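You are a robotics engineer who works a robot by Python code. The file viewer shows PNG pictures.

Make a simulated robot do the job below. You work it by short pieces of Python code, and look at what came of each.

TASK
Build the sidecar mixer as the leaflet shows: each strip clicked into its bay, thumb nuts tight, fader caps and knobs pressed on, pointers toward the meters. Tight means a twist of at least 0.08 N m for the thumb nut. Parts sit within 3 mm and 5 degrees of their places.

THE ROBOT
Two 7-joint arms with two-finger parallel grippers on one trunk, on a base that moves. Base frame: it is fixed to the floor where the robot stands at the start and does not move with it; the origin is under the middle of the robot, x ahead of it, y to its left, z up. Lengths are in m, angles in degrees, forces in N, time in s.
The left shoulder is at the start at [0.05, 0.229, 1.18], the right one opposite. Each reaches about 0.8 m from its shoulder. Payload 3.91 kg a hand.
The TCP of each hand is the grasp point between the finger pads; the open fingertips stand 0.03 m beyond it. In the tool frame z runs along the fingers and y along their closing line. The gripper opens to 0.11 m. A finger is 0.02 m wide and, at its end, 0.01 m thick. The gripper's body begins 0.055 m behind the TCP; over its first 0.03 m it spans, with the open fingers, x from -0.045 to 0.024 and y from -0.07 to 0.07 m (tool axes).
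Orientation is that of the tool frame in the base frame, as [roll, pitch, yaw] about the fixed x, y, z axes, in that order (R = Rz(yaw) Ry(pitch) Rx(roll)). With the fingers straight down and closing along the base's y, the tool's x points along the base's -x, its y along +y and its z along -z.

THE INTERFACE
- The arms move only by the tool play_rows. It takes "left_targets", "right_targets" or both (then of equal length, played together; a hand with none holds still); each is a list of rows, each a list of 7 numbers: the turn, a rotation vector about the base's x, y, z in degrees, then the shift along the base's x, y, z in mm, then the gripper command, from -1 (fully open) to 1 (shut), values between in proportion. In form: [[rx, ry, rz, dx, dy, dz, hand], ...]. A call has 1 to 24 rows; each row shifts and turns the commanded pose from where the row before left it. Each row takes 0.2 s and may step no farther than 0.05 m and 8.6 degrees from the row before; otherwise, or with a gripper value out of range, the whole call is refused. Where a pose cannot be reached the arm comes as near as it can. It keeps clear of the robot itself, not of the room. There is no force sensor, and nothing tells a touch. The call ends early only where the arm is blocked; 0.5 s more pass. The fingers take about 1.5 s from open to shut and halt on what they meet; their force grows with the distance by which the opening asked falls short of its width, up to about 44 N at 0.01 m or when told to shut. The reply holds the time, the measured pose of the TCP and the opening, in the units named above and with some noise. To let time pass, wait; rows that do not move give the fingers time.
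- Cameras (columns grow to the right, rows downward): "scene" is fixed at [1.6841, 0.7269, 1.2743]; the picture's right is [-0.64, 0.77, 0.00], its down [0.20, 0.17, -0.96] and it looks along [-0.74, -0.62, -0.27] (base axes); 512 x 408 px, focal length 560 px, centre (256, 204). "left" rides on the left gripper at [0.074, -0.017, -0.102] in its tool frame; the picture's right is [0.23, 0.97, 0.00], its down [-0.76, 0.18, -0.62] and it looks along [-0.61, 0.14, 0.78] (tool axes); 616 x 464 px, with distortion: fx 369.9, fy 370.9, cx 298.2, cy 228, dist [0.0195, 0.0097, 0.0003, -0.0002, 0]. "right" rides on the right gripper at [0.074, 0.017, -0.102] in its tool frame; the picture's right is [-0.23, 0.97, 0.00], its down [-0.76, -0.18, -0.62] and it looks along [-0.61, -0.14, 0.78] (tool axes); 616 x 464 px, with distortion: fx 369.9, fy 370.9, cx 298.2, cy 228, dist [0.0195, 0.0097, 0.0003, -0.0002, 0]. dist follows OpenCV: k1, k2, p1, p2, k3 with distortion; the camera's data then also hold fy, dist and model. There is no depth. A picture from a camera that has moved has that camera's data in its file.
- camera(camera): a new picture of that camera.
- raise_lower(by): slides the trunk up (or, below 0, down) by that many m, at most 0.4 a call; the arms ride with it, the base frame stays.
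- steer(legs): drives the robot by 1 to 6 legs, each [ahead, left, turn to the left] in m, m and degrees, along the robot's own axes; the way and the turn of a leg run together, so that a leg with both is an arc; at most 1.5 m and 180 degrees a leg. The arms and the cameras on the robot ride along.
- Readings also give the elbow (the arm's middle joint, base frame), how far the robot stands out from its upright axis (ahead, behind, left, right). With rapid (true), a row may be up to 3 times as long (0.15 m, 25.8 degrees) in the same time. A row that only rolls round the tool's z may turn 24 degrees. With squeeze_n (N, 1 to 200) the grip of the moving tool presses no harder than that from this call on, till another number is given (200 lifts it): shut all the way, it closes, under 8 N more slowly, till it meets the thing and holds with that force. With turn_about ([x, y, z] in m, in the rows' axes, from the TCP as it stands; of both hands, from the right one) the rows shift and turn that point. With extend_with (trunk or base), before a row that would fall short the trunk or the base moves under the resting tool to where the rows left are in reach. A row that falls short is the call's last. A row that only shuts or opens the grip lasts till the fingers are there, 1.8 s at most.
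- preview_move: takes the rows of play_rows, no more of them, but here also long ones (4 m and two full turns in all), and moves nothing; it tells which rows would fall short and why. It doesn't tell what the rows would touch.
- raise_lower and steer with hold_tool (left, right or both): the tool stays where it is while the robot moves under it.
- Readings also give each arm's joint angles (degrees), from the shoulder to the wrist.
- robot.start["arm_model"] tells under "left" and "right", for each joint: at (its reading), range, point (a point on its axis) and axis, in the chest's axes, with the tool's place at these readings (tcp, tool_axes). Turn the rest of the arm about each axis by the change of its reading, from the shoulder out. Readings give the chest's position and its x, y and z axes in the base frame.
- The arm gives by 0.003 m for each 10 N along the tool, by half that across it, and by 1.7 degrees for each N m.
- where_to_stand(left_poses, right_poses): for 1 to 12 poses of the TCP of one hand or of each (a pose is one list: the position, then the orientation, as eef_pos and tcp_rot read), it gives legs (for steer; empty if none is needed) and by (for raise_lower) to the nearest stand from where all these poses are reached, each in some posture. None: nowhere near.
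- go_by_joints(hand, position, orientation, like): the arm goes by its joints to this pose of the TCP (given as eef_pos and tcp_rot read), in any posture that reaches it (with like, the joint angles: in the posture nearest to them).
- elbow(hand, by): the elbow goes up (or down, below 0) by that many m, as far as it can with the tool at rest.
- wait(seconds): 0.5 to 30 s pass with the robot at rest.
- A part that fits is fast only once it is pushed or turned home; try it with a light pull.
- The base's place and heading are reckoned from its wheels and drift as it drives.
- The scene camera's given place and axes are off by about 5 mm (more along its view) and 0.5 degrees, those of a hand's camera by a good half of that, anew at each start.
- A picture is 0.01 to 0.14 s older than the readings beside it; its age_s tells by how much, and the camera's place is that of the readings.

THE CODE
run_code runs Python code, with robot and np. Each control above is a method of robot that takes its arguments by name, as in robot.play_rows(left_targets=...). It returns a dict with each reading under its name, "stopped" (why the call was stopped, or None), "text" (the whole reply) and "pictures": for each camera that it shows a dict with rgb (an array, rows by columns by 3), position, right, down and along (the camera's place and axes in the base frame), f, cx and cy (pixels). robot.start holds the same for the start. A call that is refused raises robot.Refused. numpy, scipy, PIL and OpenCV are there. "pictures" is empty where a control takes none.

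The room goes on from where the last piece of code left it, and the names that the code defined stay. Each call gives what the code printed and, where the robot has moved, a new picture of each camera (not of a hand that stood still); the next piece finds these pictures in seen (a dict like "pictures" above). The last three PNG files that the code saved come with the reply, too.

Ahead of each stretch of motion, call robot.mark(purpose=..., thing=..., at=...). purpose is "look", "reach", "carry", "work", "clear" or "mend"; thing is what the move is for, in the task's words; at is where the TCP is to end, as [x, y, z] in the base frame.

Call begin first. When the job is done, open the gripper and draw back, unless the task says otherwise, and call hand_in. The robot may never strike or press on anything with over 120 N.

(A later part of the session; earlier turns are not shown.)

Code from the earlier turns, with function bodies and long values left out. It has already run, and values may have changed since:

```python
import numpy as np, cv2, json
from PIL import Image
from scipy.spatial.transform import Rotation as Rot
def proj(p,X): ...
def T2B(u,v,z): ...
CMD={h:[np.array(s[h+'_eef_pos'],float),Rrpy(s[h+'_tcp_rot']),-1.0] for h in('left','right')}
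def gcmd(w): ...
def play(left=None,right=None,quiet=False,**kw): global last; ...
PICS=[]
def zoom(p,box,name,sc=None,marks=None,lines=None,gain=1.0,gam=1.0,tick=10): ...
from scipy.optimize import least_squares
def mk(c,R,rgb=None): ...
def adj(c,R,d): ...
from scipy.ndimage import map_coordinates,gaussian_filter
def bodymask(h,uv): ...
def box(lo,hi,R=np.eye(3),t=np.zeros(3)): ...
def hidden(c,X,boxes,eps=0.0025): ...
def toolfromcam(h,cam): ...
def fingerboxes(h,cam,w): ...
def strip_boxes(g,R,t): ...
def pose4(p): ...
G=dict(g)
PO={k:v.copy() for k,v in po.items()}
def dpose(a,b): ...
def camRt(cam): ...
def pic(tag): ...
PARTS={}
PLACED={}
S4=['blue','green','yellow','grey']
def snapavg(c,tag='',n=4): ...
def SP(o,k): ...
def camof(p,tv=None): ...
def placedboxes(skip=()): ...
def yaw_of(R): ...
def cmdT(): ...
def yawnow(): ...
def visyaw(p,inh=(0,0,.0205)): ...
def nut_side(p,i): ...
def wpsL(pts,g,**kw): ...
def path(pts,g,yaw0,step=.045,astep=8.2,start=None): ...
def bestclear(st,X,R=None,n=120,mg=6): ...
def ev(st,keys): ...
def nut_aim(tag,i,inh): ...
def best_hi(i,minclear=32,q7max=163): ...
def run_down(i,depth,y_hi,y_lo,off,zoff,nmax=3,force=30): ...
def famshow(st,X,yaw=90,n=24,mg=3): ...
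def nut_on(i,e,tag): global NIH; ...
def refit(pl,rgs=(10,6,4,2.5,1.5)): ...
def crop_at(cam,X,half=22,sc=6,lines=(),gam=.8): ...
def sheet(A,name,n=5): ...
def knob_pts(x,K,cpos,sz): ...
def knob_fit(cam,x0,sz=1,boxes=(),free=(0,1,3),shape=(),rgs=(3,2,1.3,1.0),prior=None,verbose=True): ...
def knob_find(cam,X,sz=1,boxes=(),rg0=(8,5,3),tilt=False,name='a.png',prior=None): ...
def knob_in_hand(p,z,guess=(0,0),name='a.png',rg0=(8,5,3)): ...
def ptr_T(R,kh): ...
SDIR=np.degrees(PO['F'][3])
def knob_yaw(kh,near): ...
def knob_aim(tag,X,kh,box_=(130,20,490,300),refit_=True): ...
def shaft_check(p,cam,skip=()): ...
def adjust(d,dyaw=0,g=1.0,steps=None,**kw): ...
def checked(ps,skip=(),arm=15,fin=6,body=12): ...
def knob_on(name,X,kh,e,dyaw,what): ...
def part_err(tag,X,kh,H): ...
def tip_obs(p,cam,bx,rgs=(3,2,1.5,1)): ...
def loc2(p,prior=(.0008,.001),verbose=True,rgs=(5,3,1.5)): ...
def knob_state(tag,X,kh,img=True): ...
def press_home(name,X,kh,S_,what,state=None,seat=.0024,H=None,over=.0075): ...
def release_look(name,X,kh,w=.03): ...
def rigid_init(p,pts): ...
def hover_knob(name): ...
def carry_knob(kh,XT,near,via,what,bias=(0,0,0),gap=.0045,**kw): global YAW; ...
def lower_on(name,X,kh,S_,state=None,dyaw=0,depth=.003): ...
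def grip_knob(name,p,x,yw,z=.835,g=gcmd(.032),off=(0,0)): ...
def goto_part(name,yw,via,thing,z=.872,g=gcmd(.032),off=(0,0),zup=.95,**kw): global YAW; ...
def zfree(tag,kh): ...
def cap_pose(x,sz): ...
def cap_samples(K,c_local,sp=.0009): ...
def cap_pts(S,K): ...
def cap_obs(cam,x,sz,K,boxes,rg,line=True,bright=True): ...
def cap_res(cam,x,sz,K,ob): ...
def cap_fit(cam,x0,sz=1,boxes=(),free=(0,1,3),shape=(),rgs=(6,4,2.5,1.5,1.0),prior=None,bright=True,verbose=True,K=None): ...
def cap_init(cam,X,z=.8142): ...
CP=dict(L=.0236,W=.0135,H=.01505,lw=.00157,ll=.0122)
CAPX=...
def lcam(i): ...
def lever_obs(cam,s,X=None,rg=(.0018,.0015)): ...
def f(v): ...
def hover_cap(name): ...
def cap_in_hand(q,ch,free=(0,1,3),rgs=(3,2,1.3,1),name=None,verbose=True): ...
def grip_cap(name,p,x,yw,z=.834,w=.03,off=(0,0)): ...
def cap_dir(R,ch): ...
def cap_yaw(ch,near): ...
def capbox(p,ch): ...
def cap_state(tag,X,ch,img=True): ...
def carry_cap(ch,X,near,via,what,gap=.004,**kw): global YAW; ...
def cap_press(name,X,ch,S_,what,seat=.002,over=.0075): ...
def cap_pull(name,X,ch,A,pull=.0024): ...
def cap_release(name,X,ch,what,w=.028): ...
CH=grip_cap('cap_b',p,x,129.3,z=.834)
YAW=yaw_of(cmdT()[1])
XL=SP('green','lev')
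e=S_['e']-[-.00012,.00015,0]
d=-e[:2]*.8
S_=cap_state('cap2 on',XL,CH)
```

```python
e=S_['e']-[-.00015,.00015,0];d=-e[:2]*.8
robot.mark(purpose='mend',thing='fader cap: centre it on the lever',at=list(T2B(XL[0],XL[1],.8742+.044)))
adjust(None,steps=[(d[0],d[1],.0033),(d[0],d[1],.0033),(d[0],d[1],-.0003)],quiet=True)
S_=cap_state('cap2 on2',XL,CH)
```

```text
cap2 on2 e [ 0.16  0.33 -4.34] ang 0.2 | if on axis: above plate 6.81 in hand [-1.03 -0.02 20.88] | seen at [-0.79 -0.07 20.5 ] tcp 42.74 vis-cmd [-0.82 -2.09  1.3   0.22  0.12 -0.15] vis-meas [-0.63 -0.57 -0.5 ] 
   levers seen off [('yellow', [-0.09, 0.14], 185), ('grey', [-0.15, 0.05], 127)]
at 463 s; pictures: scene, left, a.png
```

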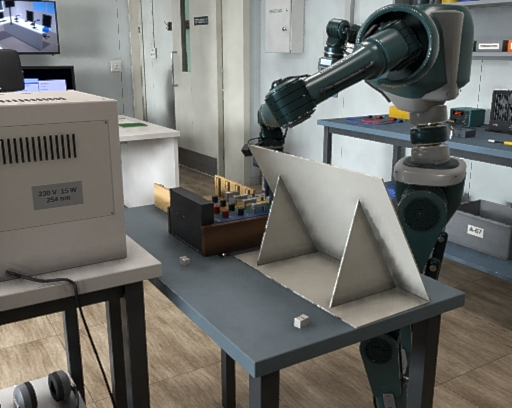

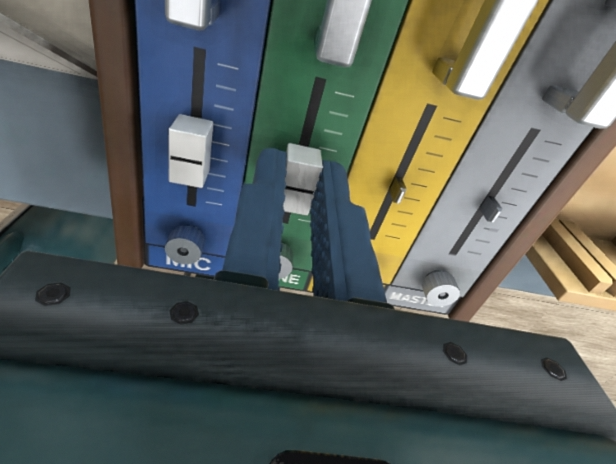

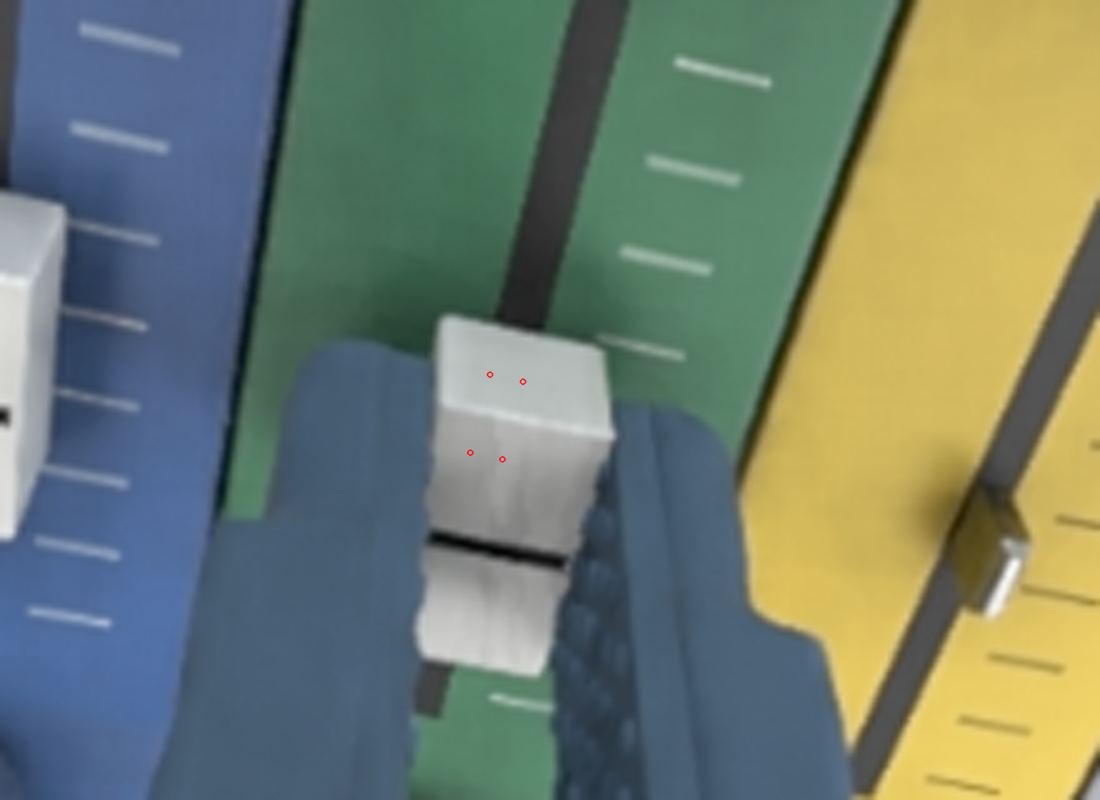

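```python
A1=cap_press('cap2',XL,CH,S_,'the fader cap of the green strip',seat=.0008,over=.007)
if XL[2]+A1['e'][2]-.8742<.0015: B1=cap_pull('cap2',XL,CH,A1,pull=.0033)
```

```text
cap2 pressed e [  0.06   0.34 -10.83] ang 0.1 | if on axis: above plate 0.49 in hand [-0.94 -0.03 20.72] | seen at [-0.8  -0.06 20.5 ] tcp 36.25 vis-cmd [-0.99 -1.82  8.21 -0.21  0.   -0.09] vis-meas [-1.26 -1.09  0.11] 
   levers seen off [('yellow', [-0.35, 0.2], 202), ('grey', [-0.3, 0.04], 120)]
bottom above plate 0.70, load about 23 N
cap2 pulled e [ 0.08  0.52 -8.84] ang 0.1 | if on axis: above plate 2.36 in hand [-1.01 -0.02 20.84] | seen at [-0.8  -0.06 20.5 ] tcp 38.24 vis-cmd [-0.9  -1.74 -0.01 -0.04  0.11 -0.11] vis-meas [-0.8  -0.56  1.  ] 
   levers seen off [('yellow', [0.6, 0.15], 180), ('grey', [-0.26, 0.04], 115)]
rose 1.99 mm, pull about 4 N
at 464 s; pictures: scene, left, a.png
```

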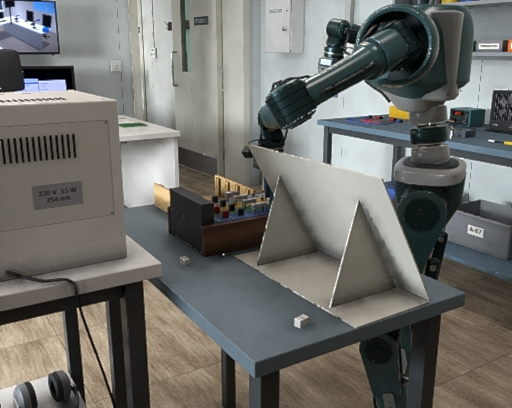

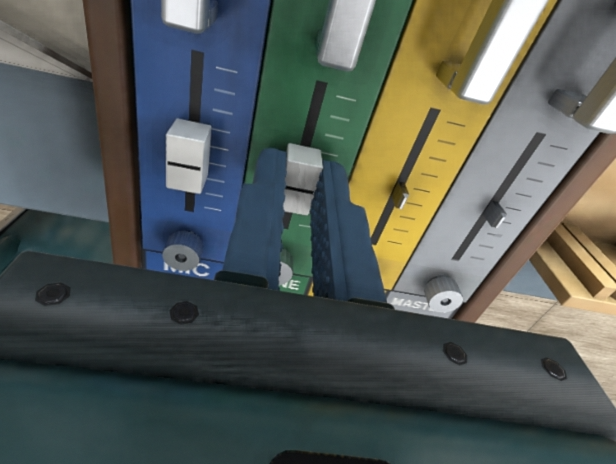

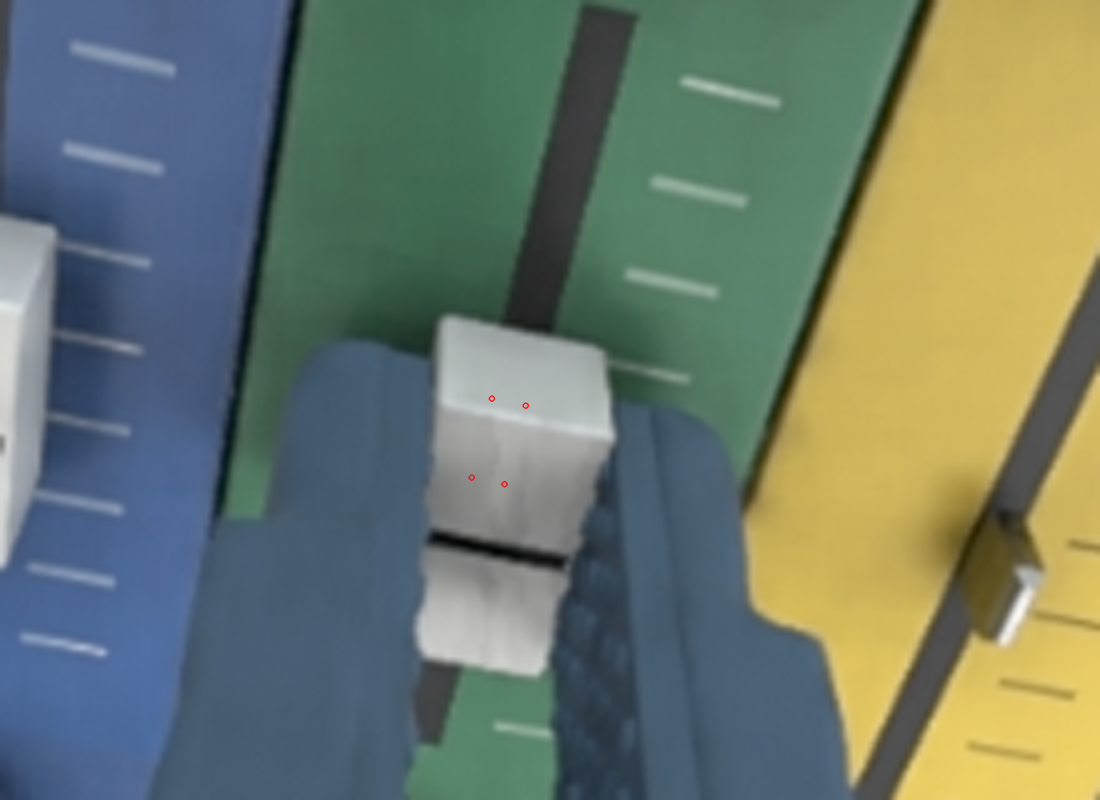

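```python
def relmove(A,B):
    """camera motion from state A to B by direct matching on the face plates"""
    ca=A['cam'];pa,pb=A['p'],B['p'];Rf,tf=pose4(PO['F'])
    Xs=np.array([(x,y,0) for x in np.arange(-.008,.10,.0005) for y in np.arange(-.091,.091,.0005)])@Rf.T+tf;Xs[:,2]=.8742
    ua=proj(ca,Xs);bx=fingerboxes('left',ca,pa['w']+.003)+pa['occ']+[b for s in S4 for b in strip_boxes(G,*pose4(PO[s]))[1:2]+strip_boxes(G,*pose4(PO[s]))[3:]]
    bx=[(lo-.002,hi+.002,R,t) for lo,hi,R,t in bx]
    ok=(ua[:,0]>12)&(ua[:,0]<604)&(ua[:,1]>12)&bodymask('left',ua+[0,10])&~hidden(ca['position'],Xs,bx,eps=0)
    def hp(p): im=p['rgb'].astype(float).mean(2);return gaussian_filter(im,.9)-gaussian_filter(im,4)
    ia,ib=hp(pa),hp(pb);va=map_coordinates(ia,[ua[ok,1],ua[ok,0]],order=1);k=np.abs(va)>2;Xs=Xs[ok][k];va=va[k];c,R=camRt(ca)
    def f(x): u=proj(mk(*adj(c,R,x)),Xs);return (map_coordinates(ib,[u[:,1],u[:,0]],order=1)-va)/3
    x0=np.zeros(6);best=None
    for dz in (0,.001,.002):
        cb=mk(c+[0,0,dz],R);x0=least_squares(lambda x:(proj(mk(*adj(c,R,x)),Xs[::50])-proj(cb,Xs[::50])).ravel(),np.zeros(6),x_scale=.001).x
        so=least_squares(f,x0,loss='cauchy',x_scale=.001,diff_step=None)
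        if best is None or so.cost<best.cost: best=so
    tb=toolfromcam('left',mk(*adj(c,R,best.x)));ta=toolfromcam('left',ca);ih=np.array([0,0,.028])
    return ((tb[0]+tb[1]@ih-ta[0]-ta[1]@ih)*1000).round(2),np.degrees(Rot.from_matrix(tb[1]@ta[1].T).as_rotvec()).round(2),len(va),round(float(np.median(np.abs(best.fun))*3),2)
print('cap2 pressed->pulled',relmove(A1,B1))
def st(tag):
    p=pic(tag);cam,tv=loc2(p,verbose=False);return dict(p=p,cam=cam,tv=tv)
a_=st('cap1 pressed');print('cap1 pressed->pulled',relmove(a_,st('cap1 pulled')),'->pulled2',relmove(a_,st('cap1 pulled2')))
for tag in ['cap1 on','cap1 pressed','cap1 pulled','cap1 pulled2','cap1 set','cap2 on2','cap2 pressed','cap2 pulled']:
    p=pic(tag);print(tag,((p['measT'][0]-[0,0,.8742])*1000).round(2),((p['cmdT'][0]-[0,0,.8742])*1000).round(2))
```

```text
cap2 pressed->pulled (array([0.05, 0.18, 2.  ]), array([0.16, 0.12, 0.01]), 20133, 0.71)
cap1 pressed->pulled (array([0.29, 0.2 , 0.65]), array([ 0.1 ,  0.24, -0.02]), 16070, 0.44) ->pulled2 (array([0.36, 0.25, 0.75]), array([ 0.1 ,  0.37, -0.03]), 16070, 0.53)
cap1 on [ 104.4  -491.75   44.54] [ 103.62 -491.28   41.57]
cap1 pressed [ 104.66 -492.19   37.24] [ 103.62 -491.28   27.88]
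cap1 pulled [ 104.   -492.11   37.64] [ 103.62 -491.28   36.99]
cap1 pulled2 [ 104.09 -492.07   37.74] [ 103.62 -491.28   38.99]
cap1 set [ 104.97 -491.87   39.94] [ 103.62 -491.28   38.99]
cap2 on2 [ 105.54 -537.41   43.24] [ 105.73 -535.88   41.43]
cap2 pressed [ 106.   -536.61   36.14] [ 105.73 -535.88   28.05]
cap2 pulled [ 105.63 -537.06   37.24] [ 105.73 -535.88   38.26]
at 464 s; pictures: none, as the robot has not moved
```

```python
robot.mark(purpose='mend',thing='fader cap of the green strip: press it fully home',at=list(T2B(XL[0],XL[1],.8742+.036)))
adjust(None,steps=[(0,.0003,-.007),(0,.0003,-.0142),(0,.0003,-.0142)],quiet=True)
A2=cap_state('cap2 pressed2',XL,CH);print('against first press',relmove(A1,A2))
```

```text
cap2 pressed2 e [  0.1    0.12 -11.17] ang 0.0 | if on axis: above plate 0.16 in hand [-0.93 -0.06 20.69] | seen at [-0.81 -0.09 20.5 ] tcp 35.91 vis-cmd [-0.97 -2.4  11.85 -0.13 -0.05 -0.17] vis-meas [-0.18  0.47 -1.23] 
   levers seen off [('yellow', [-0.18, 0.14], 208), ('grey', [-0.22, 0.08], 120)]
against first press (array([ 0.04, -0.19, -0.32]), array([ 0.  , -0.04, -0.05]), 20133, 0.45)
at 465 s; pictures: scene, a.png
```

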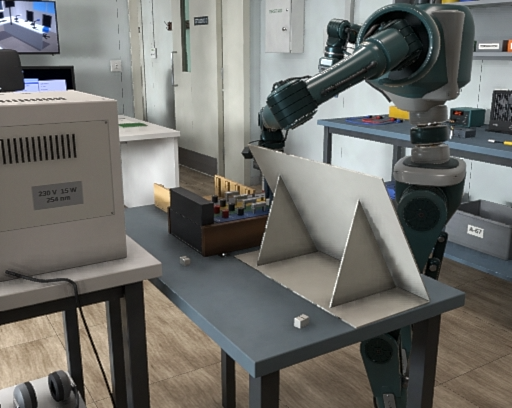

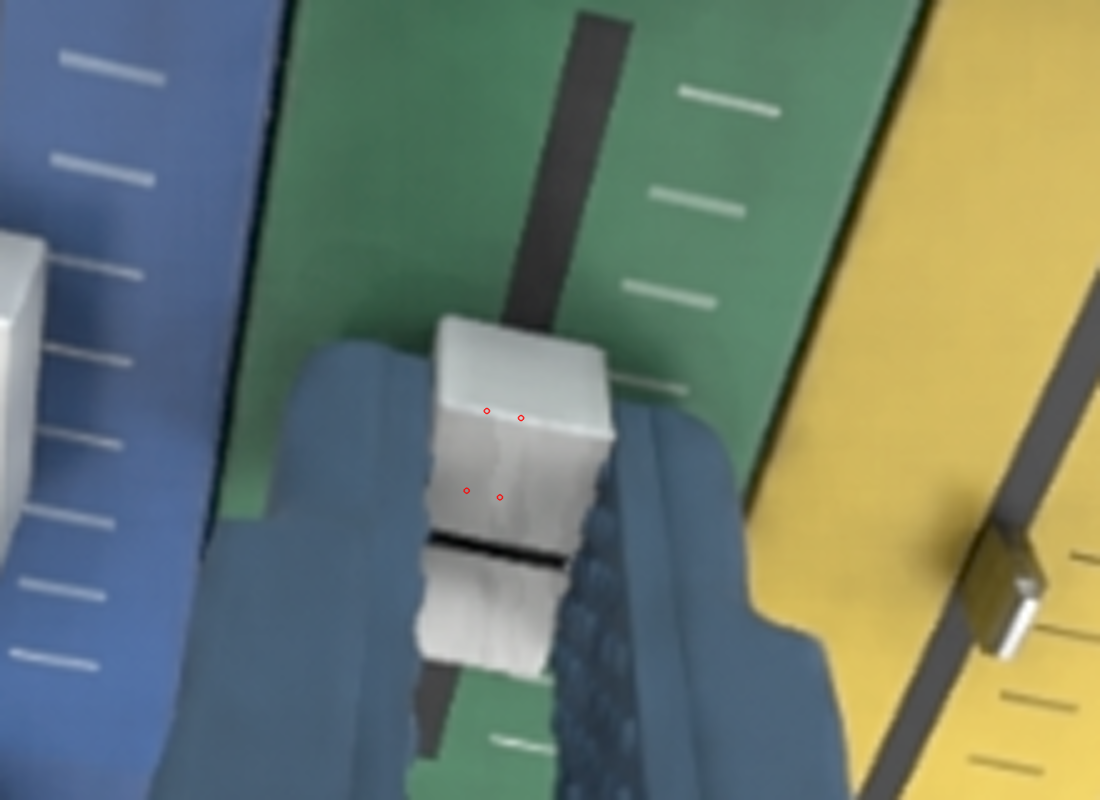

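```python
adjust((0,0,.0146),quiet=True)
B2=cap_state('cap2 pulled2',XL,CH);print('against second press',relmove(A2,B2))
```

```text
cap2 pulled2 e [ 0.26  0.59 -9.04] ang -0.0 | if on axis: above plate 1.81 in hand [-1.22  0.03 21.17] | seen at [-0.8  -0.07 20.5 ] tcp 38.03 vis-cmd [-0.64 -2.02 -0.62  0.02  0.24 -0.2 ] vis-meas [-0.54 -0.54  0.99] 
   levers seen off [('yellow', [0.74, 0.17], 164), ('grey', [-0.13, 0.05], 109)]
against second press (array([0.18, 0.4 , 2.08]), array([ 0.19,  0.34, -0.05]), 19974, 0.7)
at 466 s; pictures: scene, a.png
```

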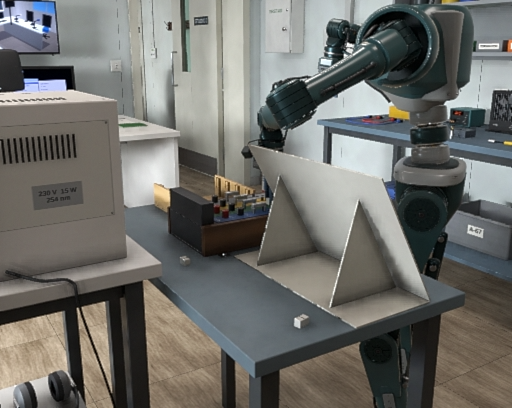

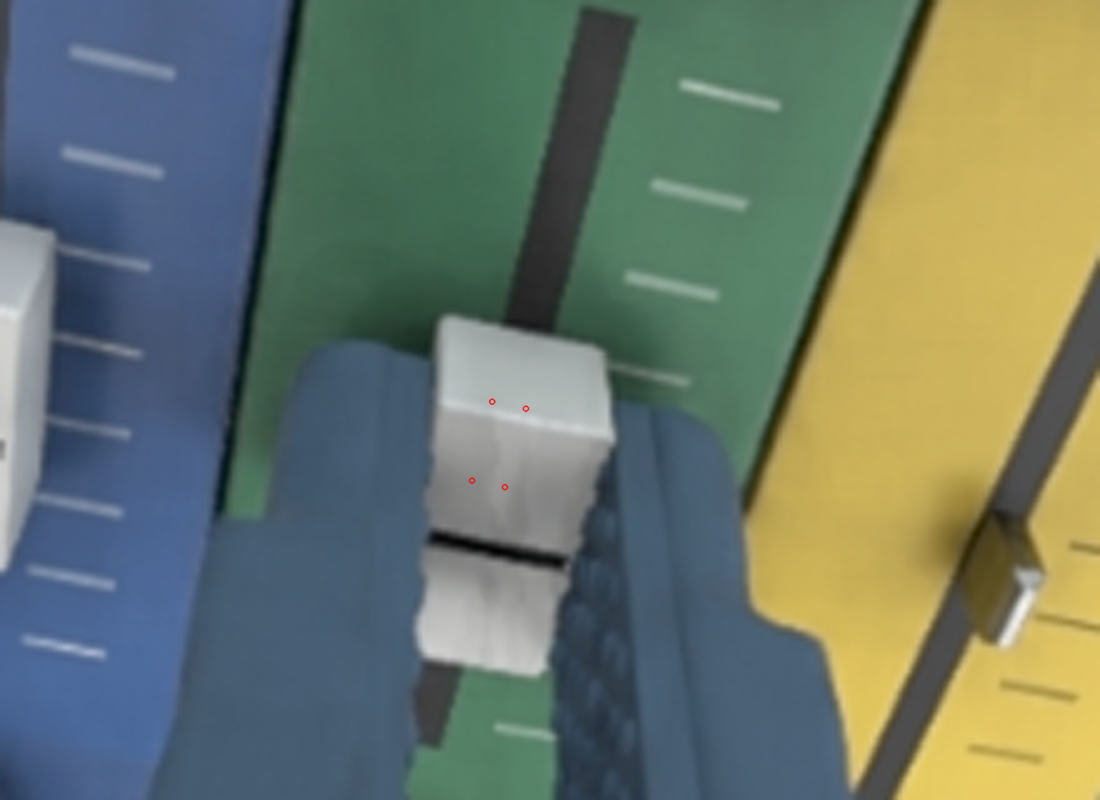

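```python
adjust((0,0,.002),quiet=True)
B3=cap_state('cap2 pulled3',XL,CH);print('against last',relmove(B2,B3))
```

```text
cap2 pulled3 e [ 0.28  0.49 -6.2 ] ang -0.0 | if on axis: above plate 4.61 in hand [-1.24  0.03 21.22] | seen at [-0.8  -0.07 20.5 ] tcp 40.87 vis-cmd [-0.54 -2.18  0.21  0.13  0.38 -0.21] vis-meas [-1.51 -0.66  0.03] 
   levers seen off [('yellow', [-0.05, 0.22], 171), ('grey', [-0.19, 0.07], 129)]
against last (array([ 0.07, -0.11,  2.91]), array([ 0.15,  0.07, -0.  ]), 19747, 0.7)
at 466 s; pictures: scene, a.png
```

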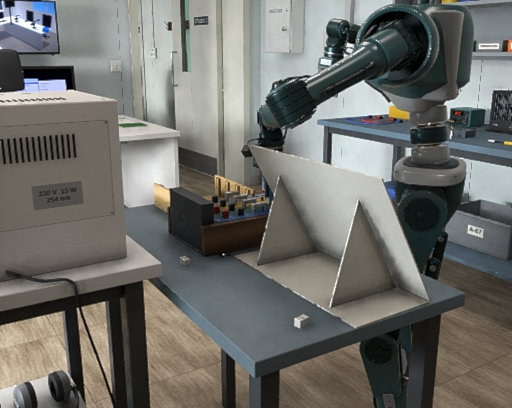

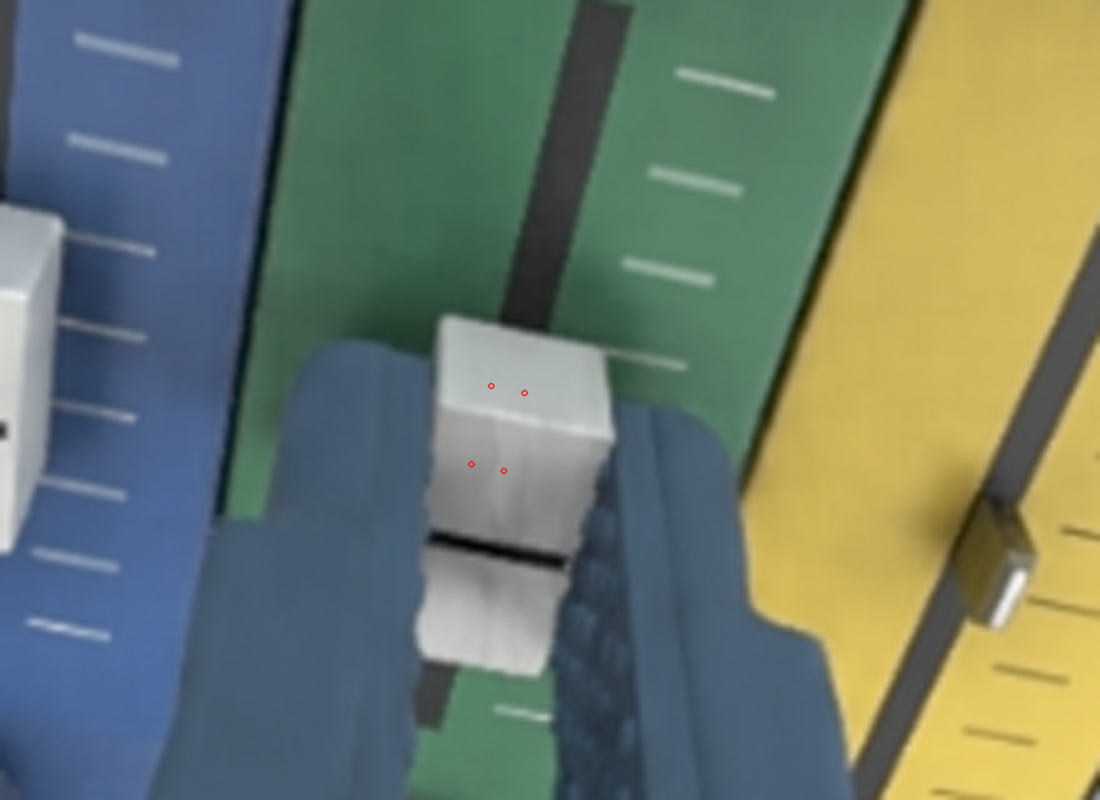

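```python
for i,p in enumerate(PICS):
    tg=p.get('tag','')
    if i>=132 and p.get('cam')=='left' and any(k in tg for k in(' on',' p1',' p2',' p3','pull','pressed',' set')):
        try:
            p.setdefault('occ',[]);cam,tv=loc2(p,verbose=False)
            print('%3d %-14s'%(i,tg),'tcp z %.2f'%((tv[0][2]-.8742)*1000),'cmd z %.2f'%((p['cmdT'][0][2]-.8742)*1000),'meas z %.2f'%((p['measT'][0][2]-.8742)*1000),'vis-cmd',dpose(tv,p['cmdT']),'w',p['w'])
        except Exception as ex: print(i,tg,repr(ex))
```

```text
132 g3 on          tcp z 46.09 cmd z 45.86 meas z 46.34 vis-cmd [ 0.87 -2.03  0.23 -0.53 -0.07 -0.18] w 0.0163
133 g3 on          tcp z 46.09 cmd z 45.86 meas z 46.34 vis-cmd [ 0.87 -2.03  0.23 -0.53 -0.07 -0.18] w 0.0163
134 g3 p1          tcp z 39.47 cmd z 39.86 meas z 39.74 vis-cmd [ 0.15 -1.55 -0.38 -0.68 -0.21 -0.36] w 0.0163
135 g3 p2          tcp z 37.94 cmd z 33.86 meas z 39.14 vis-cmd [ 0.02 -1.5   4.08 -0.76 -0.27 -0.29] w 0.0163
136 g3 p3          tcp z 37.87 cmd z 28.36 meas z 39.14 vis-cmd [ 0.09 -1.55  9.51 -0.74 -0.32 -0.17] w 0.0163
137 g3 pull        tcp z 37.97 cmd z 39.06 meas z 39.24 vis-cmd [ 0.2  -1.59 -1.09 -0.64 -0.15 -0.27] w 0.0163
138 g3 pull2       tcp z 37.84 cmd z 40.56 meas z 39.24 vis-cmd [ 0.45 -1.68 -2.72 -0.6  -0.04 -0.33] w 0.0163
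139 red3 set       tcp z 39.91 cmd z 40.56 meas z 39.94 vis-cmd [ 0.03  0.12 -0.65 -0.34  0.41 -0.36] w 0.0304
143 red2 on        tcp z 50.74 cmd z 47.41 meas z 50.94 vis-cmd [-0.48 -0.9   3.34 -0.06 -0.35 -0.35] w 0.0167
145 red2 on        tcp z 50.08 cmd z 50.21 meas z 49.94 vis-cmd [-0.41 -0.69 -0.13  0.05 -0.19 -0.4 ] w 0.0167
146 red2 on2       tcp z 46.83 cmd z 47.21 meas z 47.04 vis-cmd [-0.5  -0.29 -0.38 -0.15 -0.14 -0.45] w 0.0167
147 red2 pressed   tcp z 38.81 cmd z 31.92 meas z 40.54 vis-cmd [-0.47 -0.43  6.9   0.1  -0.14 -0.33] w 0.0167
148 red2 pulled    tcp z 39.07 cmd z 41.20 meas z 40.74 vis-cmd [-0.48 -0.5  -2.12  0.01 -0.02 -0.42] w 0.0167
149 red2 set       tcp z 40.99 cmd z 41.20 meas z 41.04 vis-cmd [ 0.73 -0.14 -0.2  -0.02 -0.02 -0.38] w 0.0309
154 red4 on        tcp z 45.48 cmd z 43.19 meas z 44.94 vis-cmd [ 0.57  0.31  2.29 -0.11  0.17 -0.31] w 0.0165
155 red4 pressed   tcp z 38.43 cmd z 27.65 meas z 38.54 vis-cmd [ 0.84  0.49 10.79  0.17  0.08  0.13] w 0.0165
156 red4 pulled    tcp z 38.42 cmd z 40.44 meas z 38.54 vis-cmd [ 0.89  0.48 -2.01  0.27  0.14  0.06] w 0.0165
157 red4 set       tcp z 40.67 cmd z 40.44 meas z 41.44 vis-cmd [1.42 0.48 0.23 0.17 0.09 0.09] w 0.0296
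161 red1 on        tcp z 47.84 cmd z 47.73 meas z 48.34 vis-cmd [0.86 0.39 0.11 0.12 0.23 0.1 ] w 0.0168
162 red1 pressed   tcp z 37.34 cmd z 31.22 meas z 36.84 vis-cmd [0.87 0.41 6.12 0.36 0.04 0.17] w 0.0168
163 red1 pulled    tcp z 37.72 cmd z 39.33 meas z 37.24 vis-cmd [ 0.89  0.65 -1.61  0.38  0.08  0.16] w 0.0168
164 red1 set       tcp z 40.08 cmd z 39.33 meas z 41.34 vis-cmd [-0.11 -0.97  0.75 -0.1   0.42  0.22] w 0.0281
169 bla1 on        tcp z 50.38 cmd z 46.51 meas z 50.24 vis-cmd [ 1.19 -2.03  3.87 -0.07 -0.31  0.08] w 0.0169
170 bla1 on2       tcp z 50.41 cmd z 46.51 meas z 50.24 vis-cmd [ 0.87 -3.34  3.89 -0.15 -0.2  -0.23] w 0.0169
171 bla1 on3       tcp z 48.29 cmd z 46.01 meas z 46.44 vis-cmd [ 1.17 -1.71  2.27  0.23  0.    0.06] w 0.0169
172 bla1 pressed   tcp z 38.41 cmd z 28.92 meas z 38.64 vis-cmd [ 0.76 -1.62  9.49  0.17 -0.26  0.09] w 0.0169
173 bla1 pulled    tcp z 38.75 cmd z 39.31 meas z 39.04 vis-cmd [ 1.21 -1.73 -0.56  0.2   0.04  0.04] w 0.0169
174 bla1 set       tcp z 41.40 cmd z 39.31 meas z 41.24 vis-cmd [ 1.05 -1.69  2.09  0.14  0.12  0.09] w 0.024
179 bla2 on        tcp z 52.68 cmd z 48.73 meas z 53.04 vis-cmd [-0.21 -1.55  3.95  0.31 -0.12 -0.06] w 0.0167
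180 bla2 on2       tcp z 50.02 cmd z 48.23 meas z 50.04 vis-cmd [-0.27 -1.08  1.79  0.26 -0.11 -0.04] w 0.0167
181 bla2 pressed   tcp z 40.69 cmd z 31.45 meas z 40.34 vis-cmd [-0.36 -1.42  9.24  0.32 -0.11 -0.04] w 0.0167
182 bla2 pulled    tcp z 40.98 cmd z 41.59 meas z 40.64 vis-cmd [-0.41 -1.16 -0.61  0.39 -0.14 -0.13] w 0.0166
183 bla2 set       tcp z 43.10 cmd z 41.59 meas z 43.04 vis-cmd [ 0.08 -2.77  1.51  0.3  -0.14 -0.18] w 0.0277
187 bla3 on        tcp z 46.90 cmd z 46.16 meas z 47.24 vis-cmd [ 0.96 -0.47  0.74 -0.27  0.04 -0.1 ] w 0.0168
188 bla3 pressed   tcp z 37.09 cmd z 29.19 meas z 37.04 vis-cmd [ 0.87 -0.57  7.9  -0.29 -0.21 -0.13] w 0.0168
189 bla3 pulled    tcp z 37.41 cmd z 38.45 meas z 37.34 vis-cmd [ 0.96 -0.43 -1.04 -0.09 -0.06 -0.22] w 0.0168
190 bla3 set       tcp z 39.64 cmd z 38.45 meas z 39.64 vis-cmd [ 1.51 -1.84  1.19 -0.53  0.22 -0.21] w 0.0267
195 bla4 on        tcp z 45.10 cmd z 43.41 meas z 46.54 vis-cmd [ 0.94 -2.03  1.69 -0.43  0.08  0.06] w 0.0167
196 bla4 pressed   tcp z 36.97 cmd z 27.61 meas z 37.34 vis-cmd [ 1.15 -2.37  9.36 -0.33  0.09  0.1 ] w 0.0167
197 bla4 pulled    tcp z 37.38 cmd z 37.87 meas z 37.74 vis-cmd [ 1.05 -2.12 -0.49 -0.43  0.18  0.04] w 0.0167
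198 bla4 set       tcp z 40.25 cmd z 37.87 meas z 40.64 vis-cmd [ 2.04 -1.77  2.38 -0.1   0.01  0.04] w 0.0268
203 cap1 on        tcp z 44.34 cmd z 41.57 meas z 44.54 vis-cmd [ 0.31 -0.87  2.77 -0.11  0.2  -0.13] w 0.0127
204 cap1 pressed   tcp z 36.76 cmd z 27.88 meas z 37.24 vis-cmd [ 0.11 -0.82  8.88 -0.22 -0.12 -0.13] w 0.0127
205 cap1 pulled    tcp z 37.41 cmd z 36.99 meas z 37.64 vis-cmd [ 0.51 -0.65  0.42 -0.13  0.08 -0.16] w 0.0127
206 cap1 pulled2   tcp z 37.53 cmd z 38.99 meas z 37.74 vis-cmd [ 0.62 -0.62 -1.46 -0.12  0.19 -0.17] w 0.0127
207 cap1 set       tcp z 39.73 cmd z 38.99 meas z 39.94 vis-cmd [ 0.74 -0.56  0.74 -0.17  0.35 -0.16] w 0.0279
212 cap2 on        tcp z 46.71 cmd z 41.73 meas z 47.64 vis-cmd [-0.95 -2.21  4.98  0.08 -0.11 -0.13] w 0.0131
213 cap2 on2       tcp z 42.74 cmd z 41.43 meas z 43.24 vis-cmd [-0.82 -2.09  1.3   0.22  0.12 -0.15] w 0.0131
214 cap2 pressed   tcp z 36.25 cmd z 28.05 meas z 36.14 vis-cmd [-0.99 -1.82  8.21 -0.21  0.   -0.09] w 0.0131
215 cap2 pulled    tcp z 38.24 cmd z 38.26 meas z 37.24 vis-cmd [-0.9  -1.74 -0.01 -0.04  0.11 -0.11] w 0.0131
216 cap2 pressed2  tcp z 35.91 cmd z 24.06 meas z 37.14 vis-cmd [-0.97 -2.4  11.85 -0.13 -0.05 -0.17] w 0.0131
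217 cap2 pulled2   tcp z 38.03 cmd z 38.66 meas z 37.04 vis-cmd [-0.64 -2.02 -0.62  0.02  0.24 -0.2 ] w 0.0131
218 cap2 pulled3   tcp z 40.87 cmd z 40.66 meas z 40.84 vis-cmd [-0.54 -2.18  0.21  0.13  0.38 -0.21] w 0.0131
at 466 s; pictures: none, as the robot has not moved
```

```python
z0=cmdT()[0][2]-.8742;print(z0)
zs=[.036,.0335,.032,.031,.030,.029,.028,.026,.024,.022,.022]
robot.mark(purpose='mend',thing='fader cap of the green strip: press it home slowly',at=list(T2B(XL[0],XL[1],.8742+.036)))
adjust(None,steps=[(-.0002,-.0002,z-z0) for z in zs],quiet=True)
A3=cap_state('cap2 pressed3',XL,CH);print('against first press',relmove(A1,A3))
z0=cmdT()[0][2]-.8742
adjust(None,steps=[(0,0,z-z0) for z in [.025,.028,.030,.031,.032,.034,.036,.037]],quiet=True)
B4=cap_state('cap2 eased',XL,CH);print('against press',relmove(A3,B4))
```

```text
0.040655550536637386
cap2 pressed3 e [  0.1   -0.36 -11.16] ang -0.1 | if on axis: above plate 0.33 in hand [-0.83 -0.08 20.53] | seen at [-0.81 -0.08 20.5 ] tcp 35.92 vis-cmd [-0.77 -2.63 13.92 -0.22 -0.07 -0.23] vis-meas [-1.02  0.29 -0.62] 
   levers seen off [('yellow', [-0.12, 0.15], 183), ('grey', [-0.13, 0.13], 120)]
against first press (array([ 0.07, -0.61, -0.35]), array([-0.18, -0.12, -0.08]), 20133, 0.64)
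cap2 eased e [ 0.22  0.39 -8.94] ang 0.0 | if on axis: above plate 2.10 in hand [-1.1  -0.   20.99] | seen at [-0.81 -0.07 20.5 ] tcp 38.14 vis-cmd [-0.56 -2.13  1.14  0.22  0.1  -0.11] vis-meas [ 0.03 -0.09 -1.  ] 
   levers seen off [('yellow', [0.79, 0.14], 165), ('grey', [-0.2, 0.03], 119)]
against press (array([0.1 , 0.59, 2.19]), array([0.59, 0.29, 0.05]), 19847, 0.54)
at 471 s; pictures: scene, a.png
```

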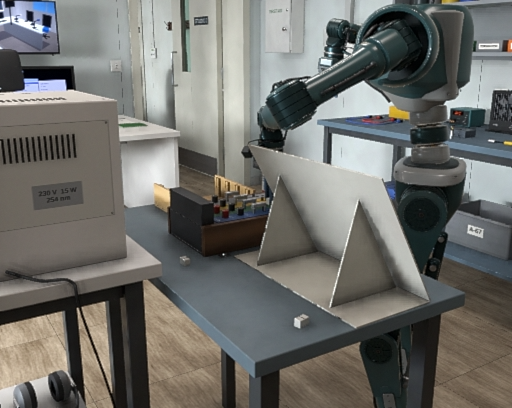

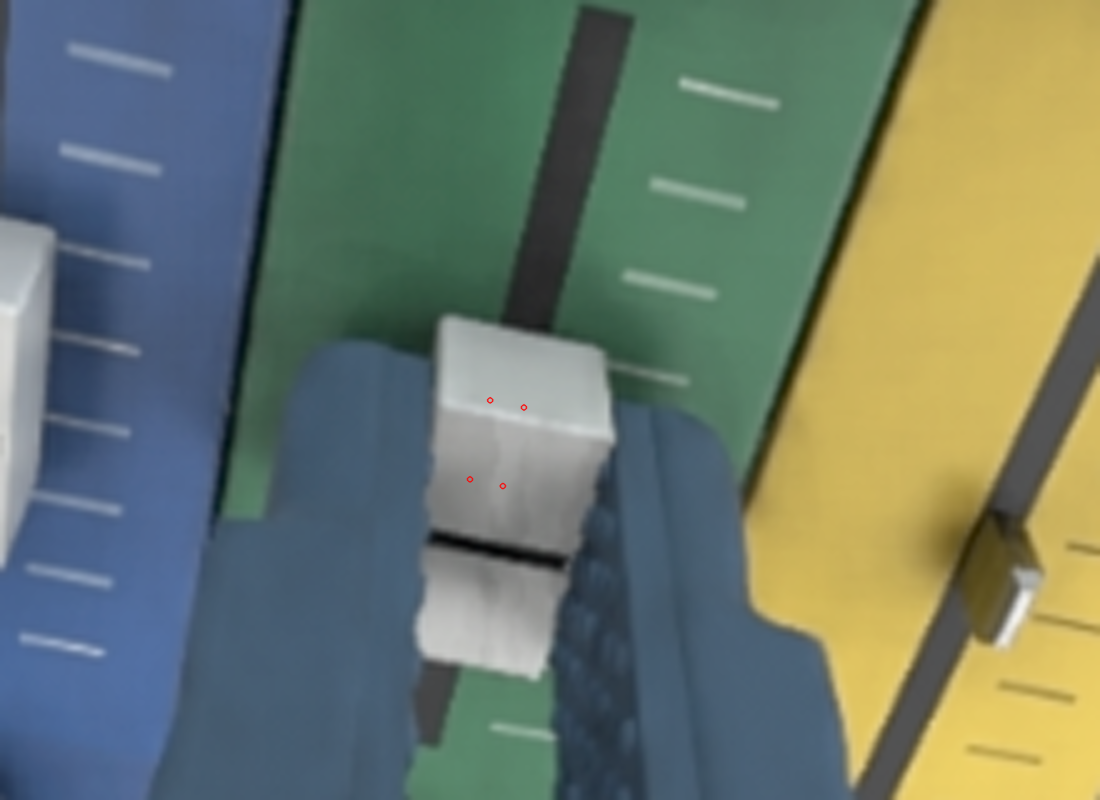

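```python
p0,R0,_=CMD['left'];play(left=[(p0,R0,gcmd(.026))],quiet=True)
def cap_look(tag,X,names=('cap1',)):
    p=snapavg('left',tag,n=6);top=np.r_[X[:2],.8742+.0015+CP['H']];p['occ']=placedboxes()+[box(top+[-.013,-.008,-.02],top+[.013,.008,.002])]
    cam,tv=loc2(p,verbose=False);bx=fingerboxes('left',cam,p['w']);print('tcp %.2f'%((tv[0][2]-.8742)*1000),dpose(tv,p['cmdT']));A=[]
    for nm,T_ in [('this',top)]+[(n,np.r_[PLACED[n][:2],top[2]]) for n in names]:
        x,K,uv=cap_fit(cam,np.r_[T_,np.radians(SDIR),0,0],1,bx,free=(0,1,3),rgs=(3,2,1.3,1),bright=False,verbose=False);y,K,uv=cap_fit(cam,x,1,bx,free=(0,1,2,3),rgs=(1.3,1),bright=False,verbose=False)
        z,K,_=cap_fit(cam,y,1,bx,free=(0,1,2,3,4,5),rgs=(1.3,1),bright=False,verbose=False)
        print(nm,'z fixed',((x[:3]-T_)*1000).round(2),'z free',((y[:3]-T_)*1000).round(2),'ang %.1f'%(np.degrees(y[3])-SDIR),'all free',((z[:3]-T_)*1000).round(2),np.degrees(z[4:]).round(1))
        u=proj(cam,T_-[0,0,.007])[0].astype(int);A.append(zoom(cam,(u[0]-50,u[1]-55,u[0]+50,u[1]+55),None,sc=7,marks=uv,tick=0))
    sheet(A,'b.png',len(A));return dict(p=p,cam=cam,tv=tv)
C1=cap_look('cap2 open',XL)
```

```text
tcp 38.03 [-0.74 -2.02  1.03  0.21  0.13 -0.11]
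this z fixed [0.09 0.23 0.  ] z free [-0.04  0.2  -0.22] ang -0.7 all free [-0.59  0.02 -1.1 ] [ 0.7 -0.9]
cap1 z fixed [-0.25 -0.36  0.  ] z free [-0.43 -0.28 -0.31] ang 0.6 all free [-0.92  0.   -1.11] [-0.9 -0.7]
at 472 s; pictures: scene, left, b.png
```

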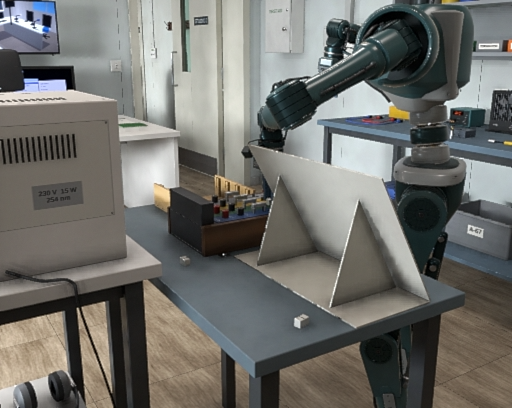

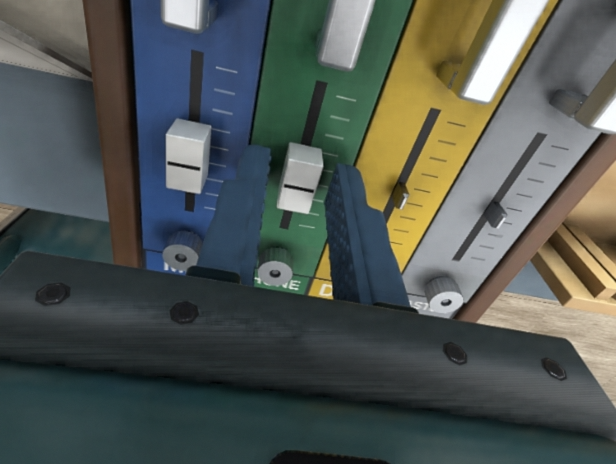

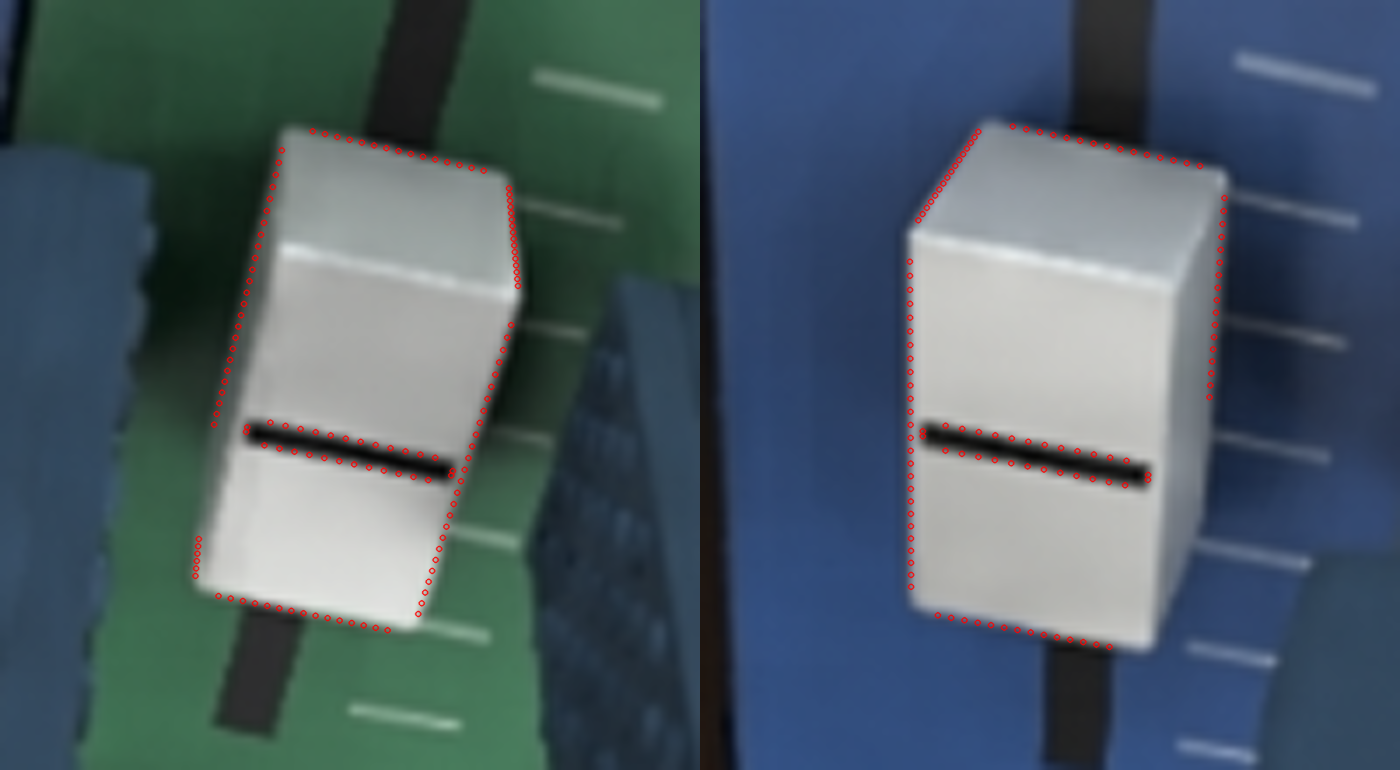

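```python
print([(i,p.get('tag'),p.get('cam')) for i,p in enumerate(PICS[:62])])
import glob,os
print(sorted(glob.glob('*.png')))
A=[]
for tag,X in [('cap_c hover',[.386,-.361,.807]),('red_b gripped',[.386,-.362,.807]),('red_a gripped',[.385,-.362,.807]),('cap_b hover',[.435,-.3747,.807]),('cap_c hover',[.404,-.446,.807]),('cap_b gripped',[.404,-.446,.807]),('black_d gripped',[.358,-.067,.807]),('cap1 set',[.105,-.492,.883])]:
    cam=camof(pic(tag));u=proj(cam,np.array(X))[0].astype(int);u=np.clip(u,[52,52],[564,412]);A.append(zoom(cam,(u[0]-52,u[1]-52,u[0]+52,u[1]+52),None,sc=4,tick=0,gam=1.6))
sheet(A,'a.png',4)
```

```text
[(0, 'leaflet', 'left'), (1, 'frame1', 'right'), (2, 'frame1b', 'right'), (3, 'mid', 'right'), (4, 'blue', 'right'), (5, 'blue pre', 'right'), (6, 'blue gripped', 'right'), (7, 'blue hover', 'right'), (8, 'watch', 'left'), (9, 'blue mouth', 'right'), (10, 'watch', 'left'), (11, 'blue low', 'right'), (12, 'watch', 'left'), (13, 'tilt', 'scene'), (14, 'relieved', 'right'), (15, 'watch', 'left'), (16, 'blue tilt4', 'right'), (17, 'watch', 'left'), (18, 'blue level', 'right'), (19, 'watch', 'left'), (20, 'blue 17', 'right'), (21, 'watch', 'left'), (22, 'blue 5', 'right'), (23, 'watch', 'left'), (24, 'blue pressed', 'right'), (25, 'watch', 'left'), (26, 'blue pressed2', 'right'), (27, 'blue pull', 'right'), (28, 'watch', 'left'), (29, 'green open', 'right'), (30, 'green hover', 'right'), (31, 'watch', 'left'), (32, 'green in', 'right'), (33, 'watch', 'left'), (34, 'green 4', 'right'), (35, 'green seated', 'right'), (36, 'watch', 'left'), (37, 'yellow open', 'right'), (38, 'yellow hover', 'right'), (39, 'watch', 'left'), (40, 'yellow in', 'right'), (41, 'watch', 'left'), (42, 'low', 'right'), (43, 'yellow seated', 'right'), (44, 'watch', 'left'), (45, 'grey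 open', 'right'), (46, 'grey hover', 'right'), (47, 'watch', 'left'), (48, 'grey in', 'right'), (49, 'low', 'right'), (50, 'grey seated', 'right'), (51, 'parts', 'scene'), (52, 'all strips', 'right'), (53, 'legs', 'scene'), (54, 'uv', 'left'), (55, 'stand', 'scene'), (56, 'cal1', 'left'), (57, 'cal2', 'left'), (58, 'nut_a hover', 'left'), (59, 'x', 'scene'), (60, 'nut_a hover2', 'left'), (61, 'x', 'scene')]
['a.png', 'b.png', 'c.png']
at 472 s; pictures: a.png
```

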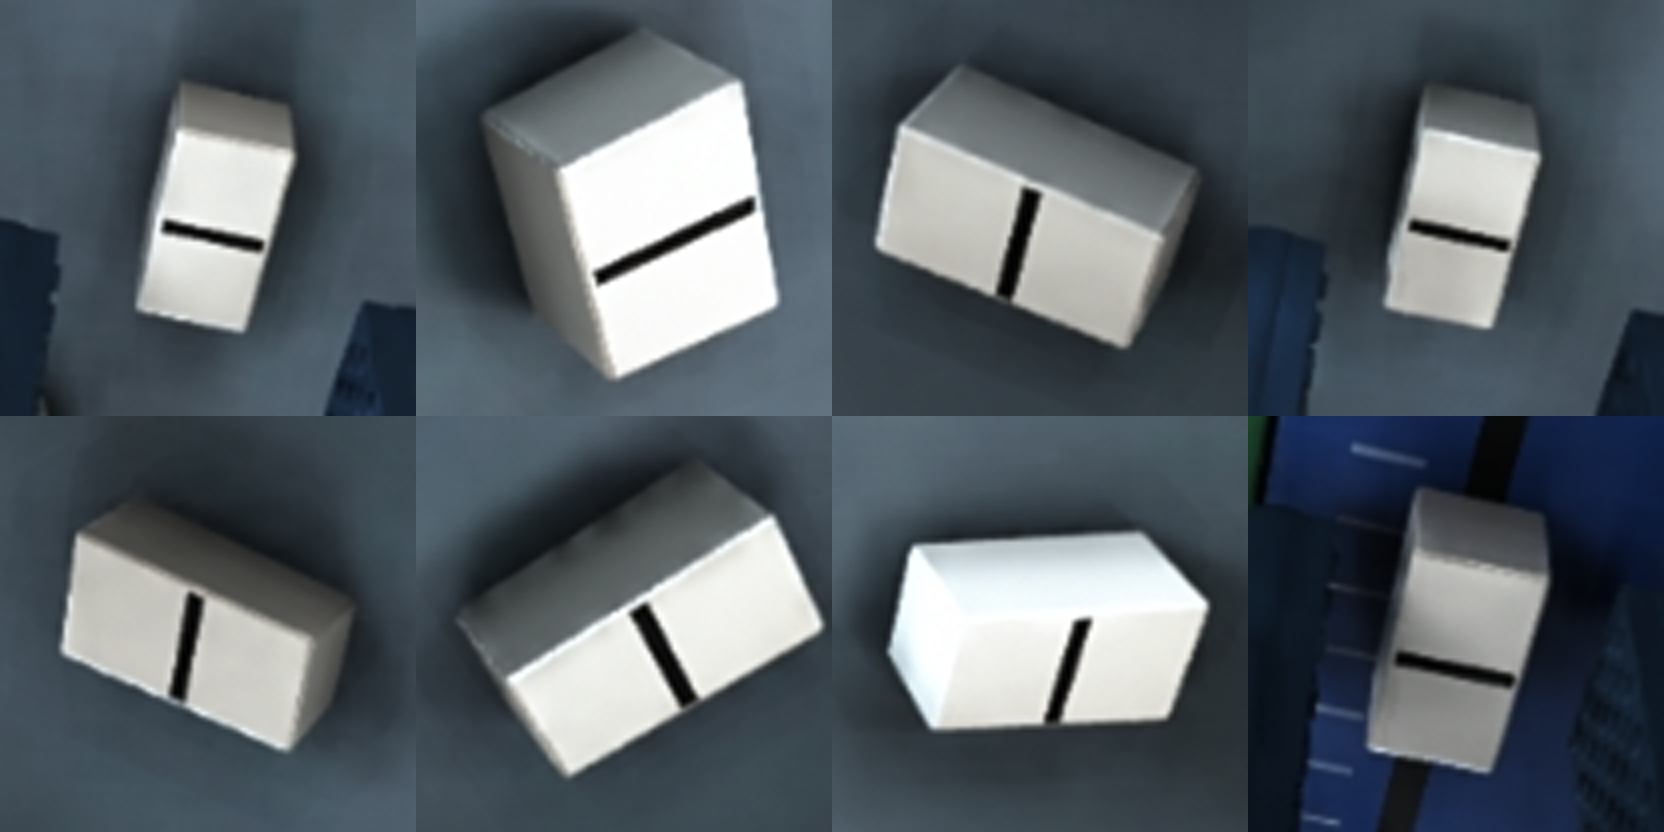

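```python
p=PICS[0];im=Image.fromarray(p['rgb']).resize((616*3,464*3),Image.LANCZOS);im.save('a.png')
p=pic('cap1 hover');Image.fromarray(p['rgb'][100:330,400:616]).rotate(180).resize((216*5,230*5),Image.LANCZOS).save('b.png')
```

```text
at 472 s; pictures: a.png, b.png
```

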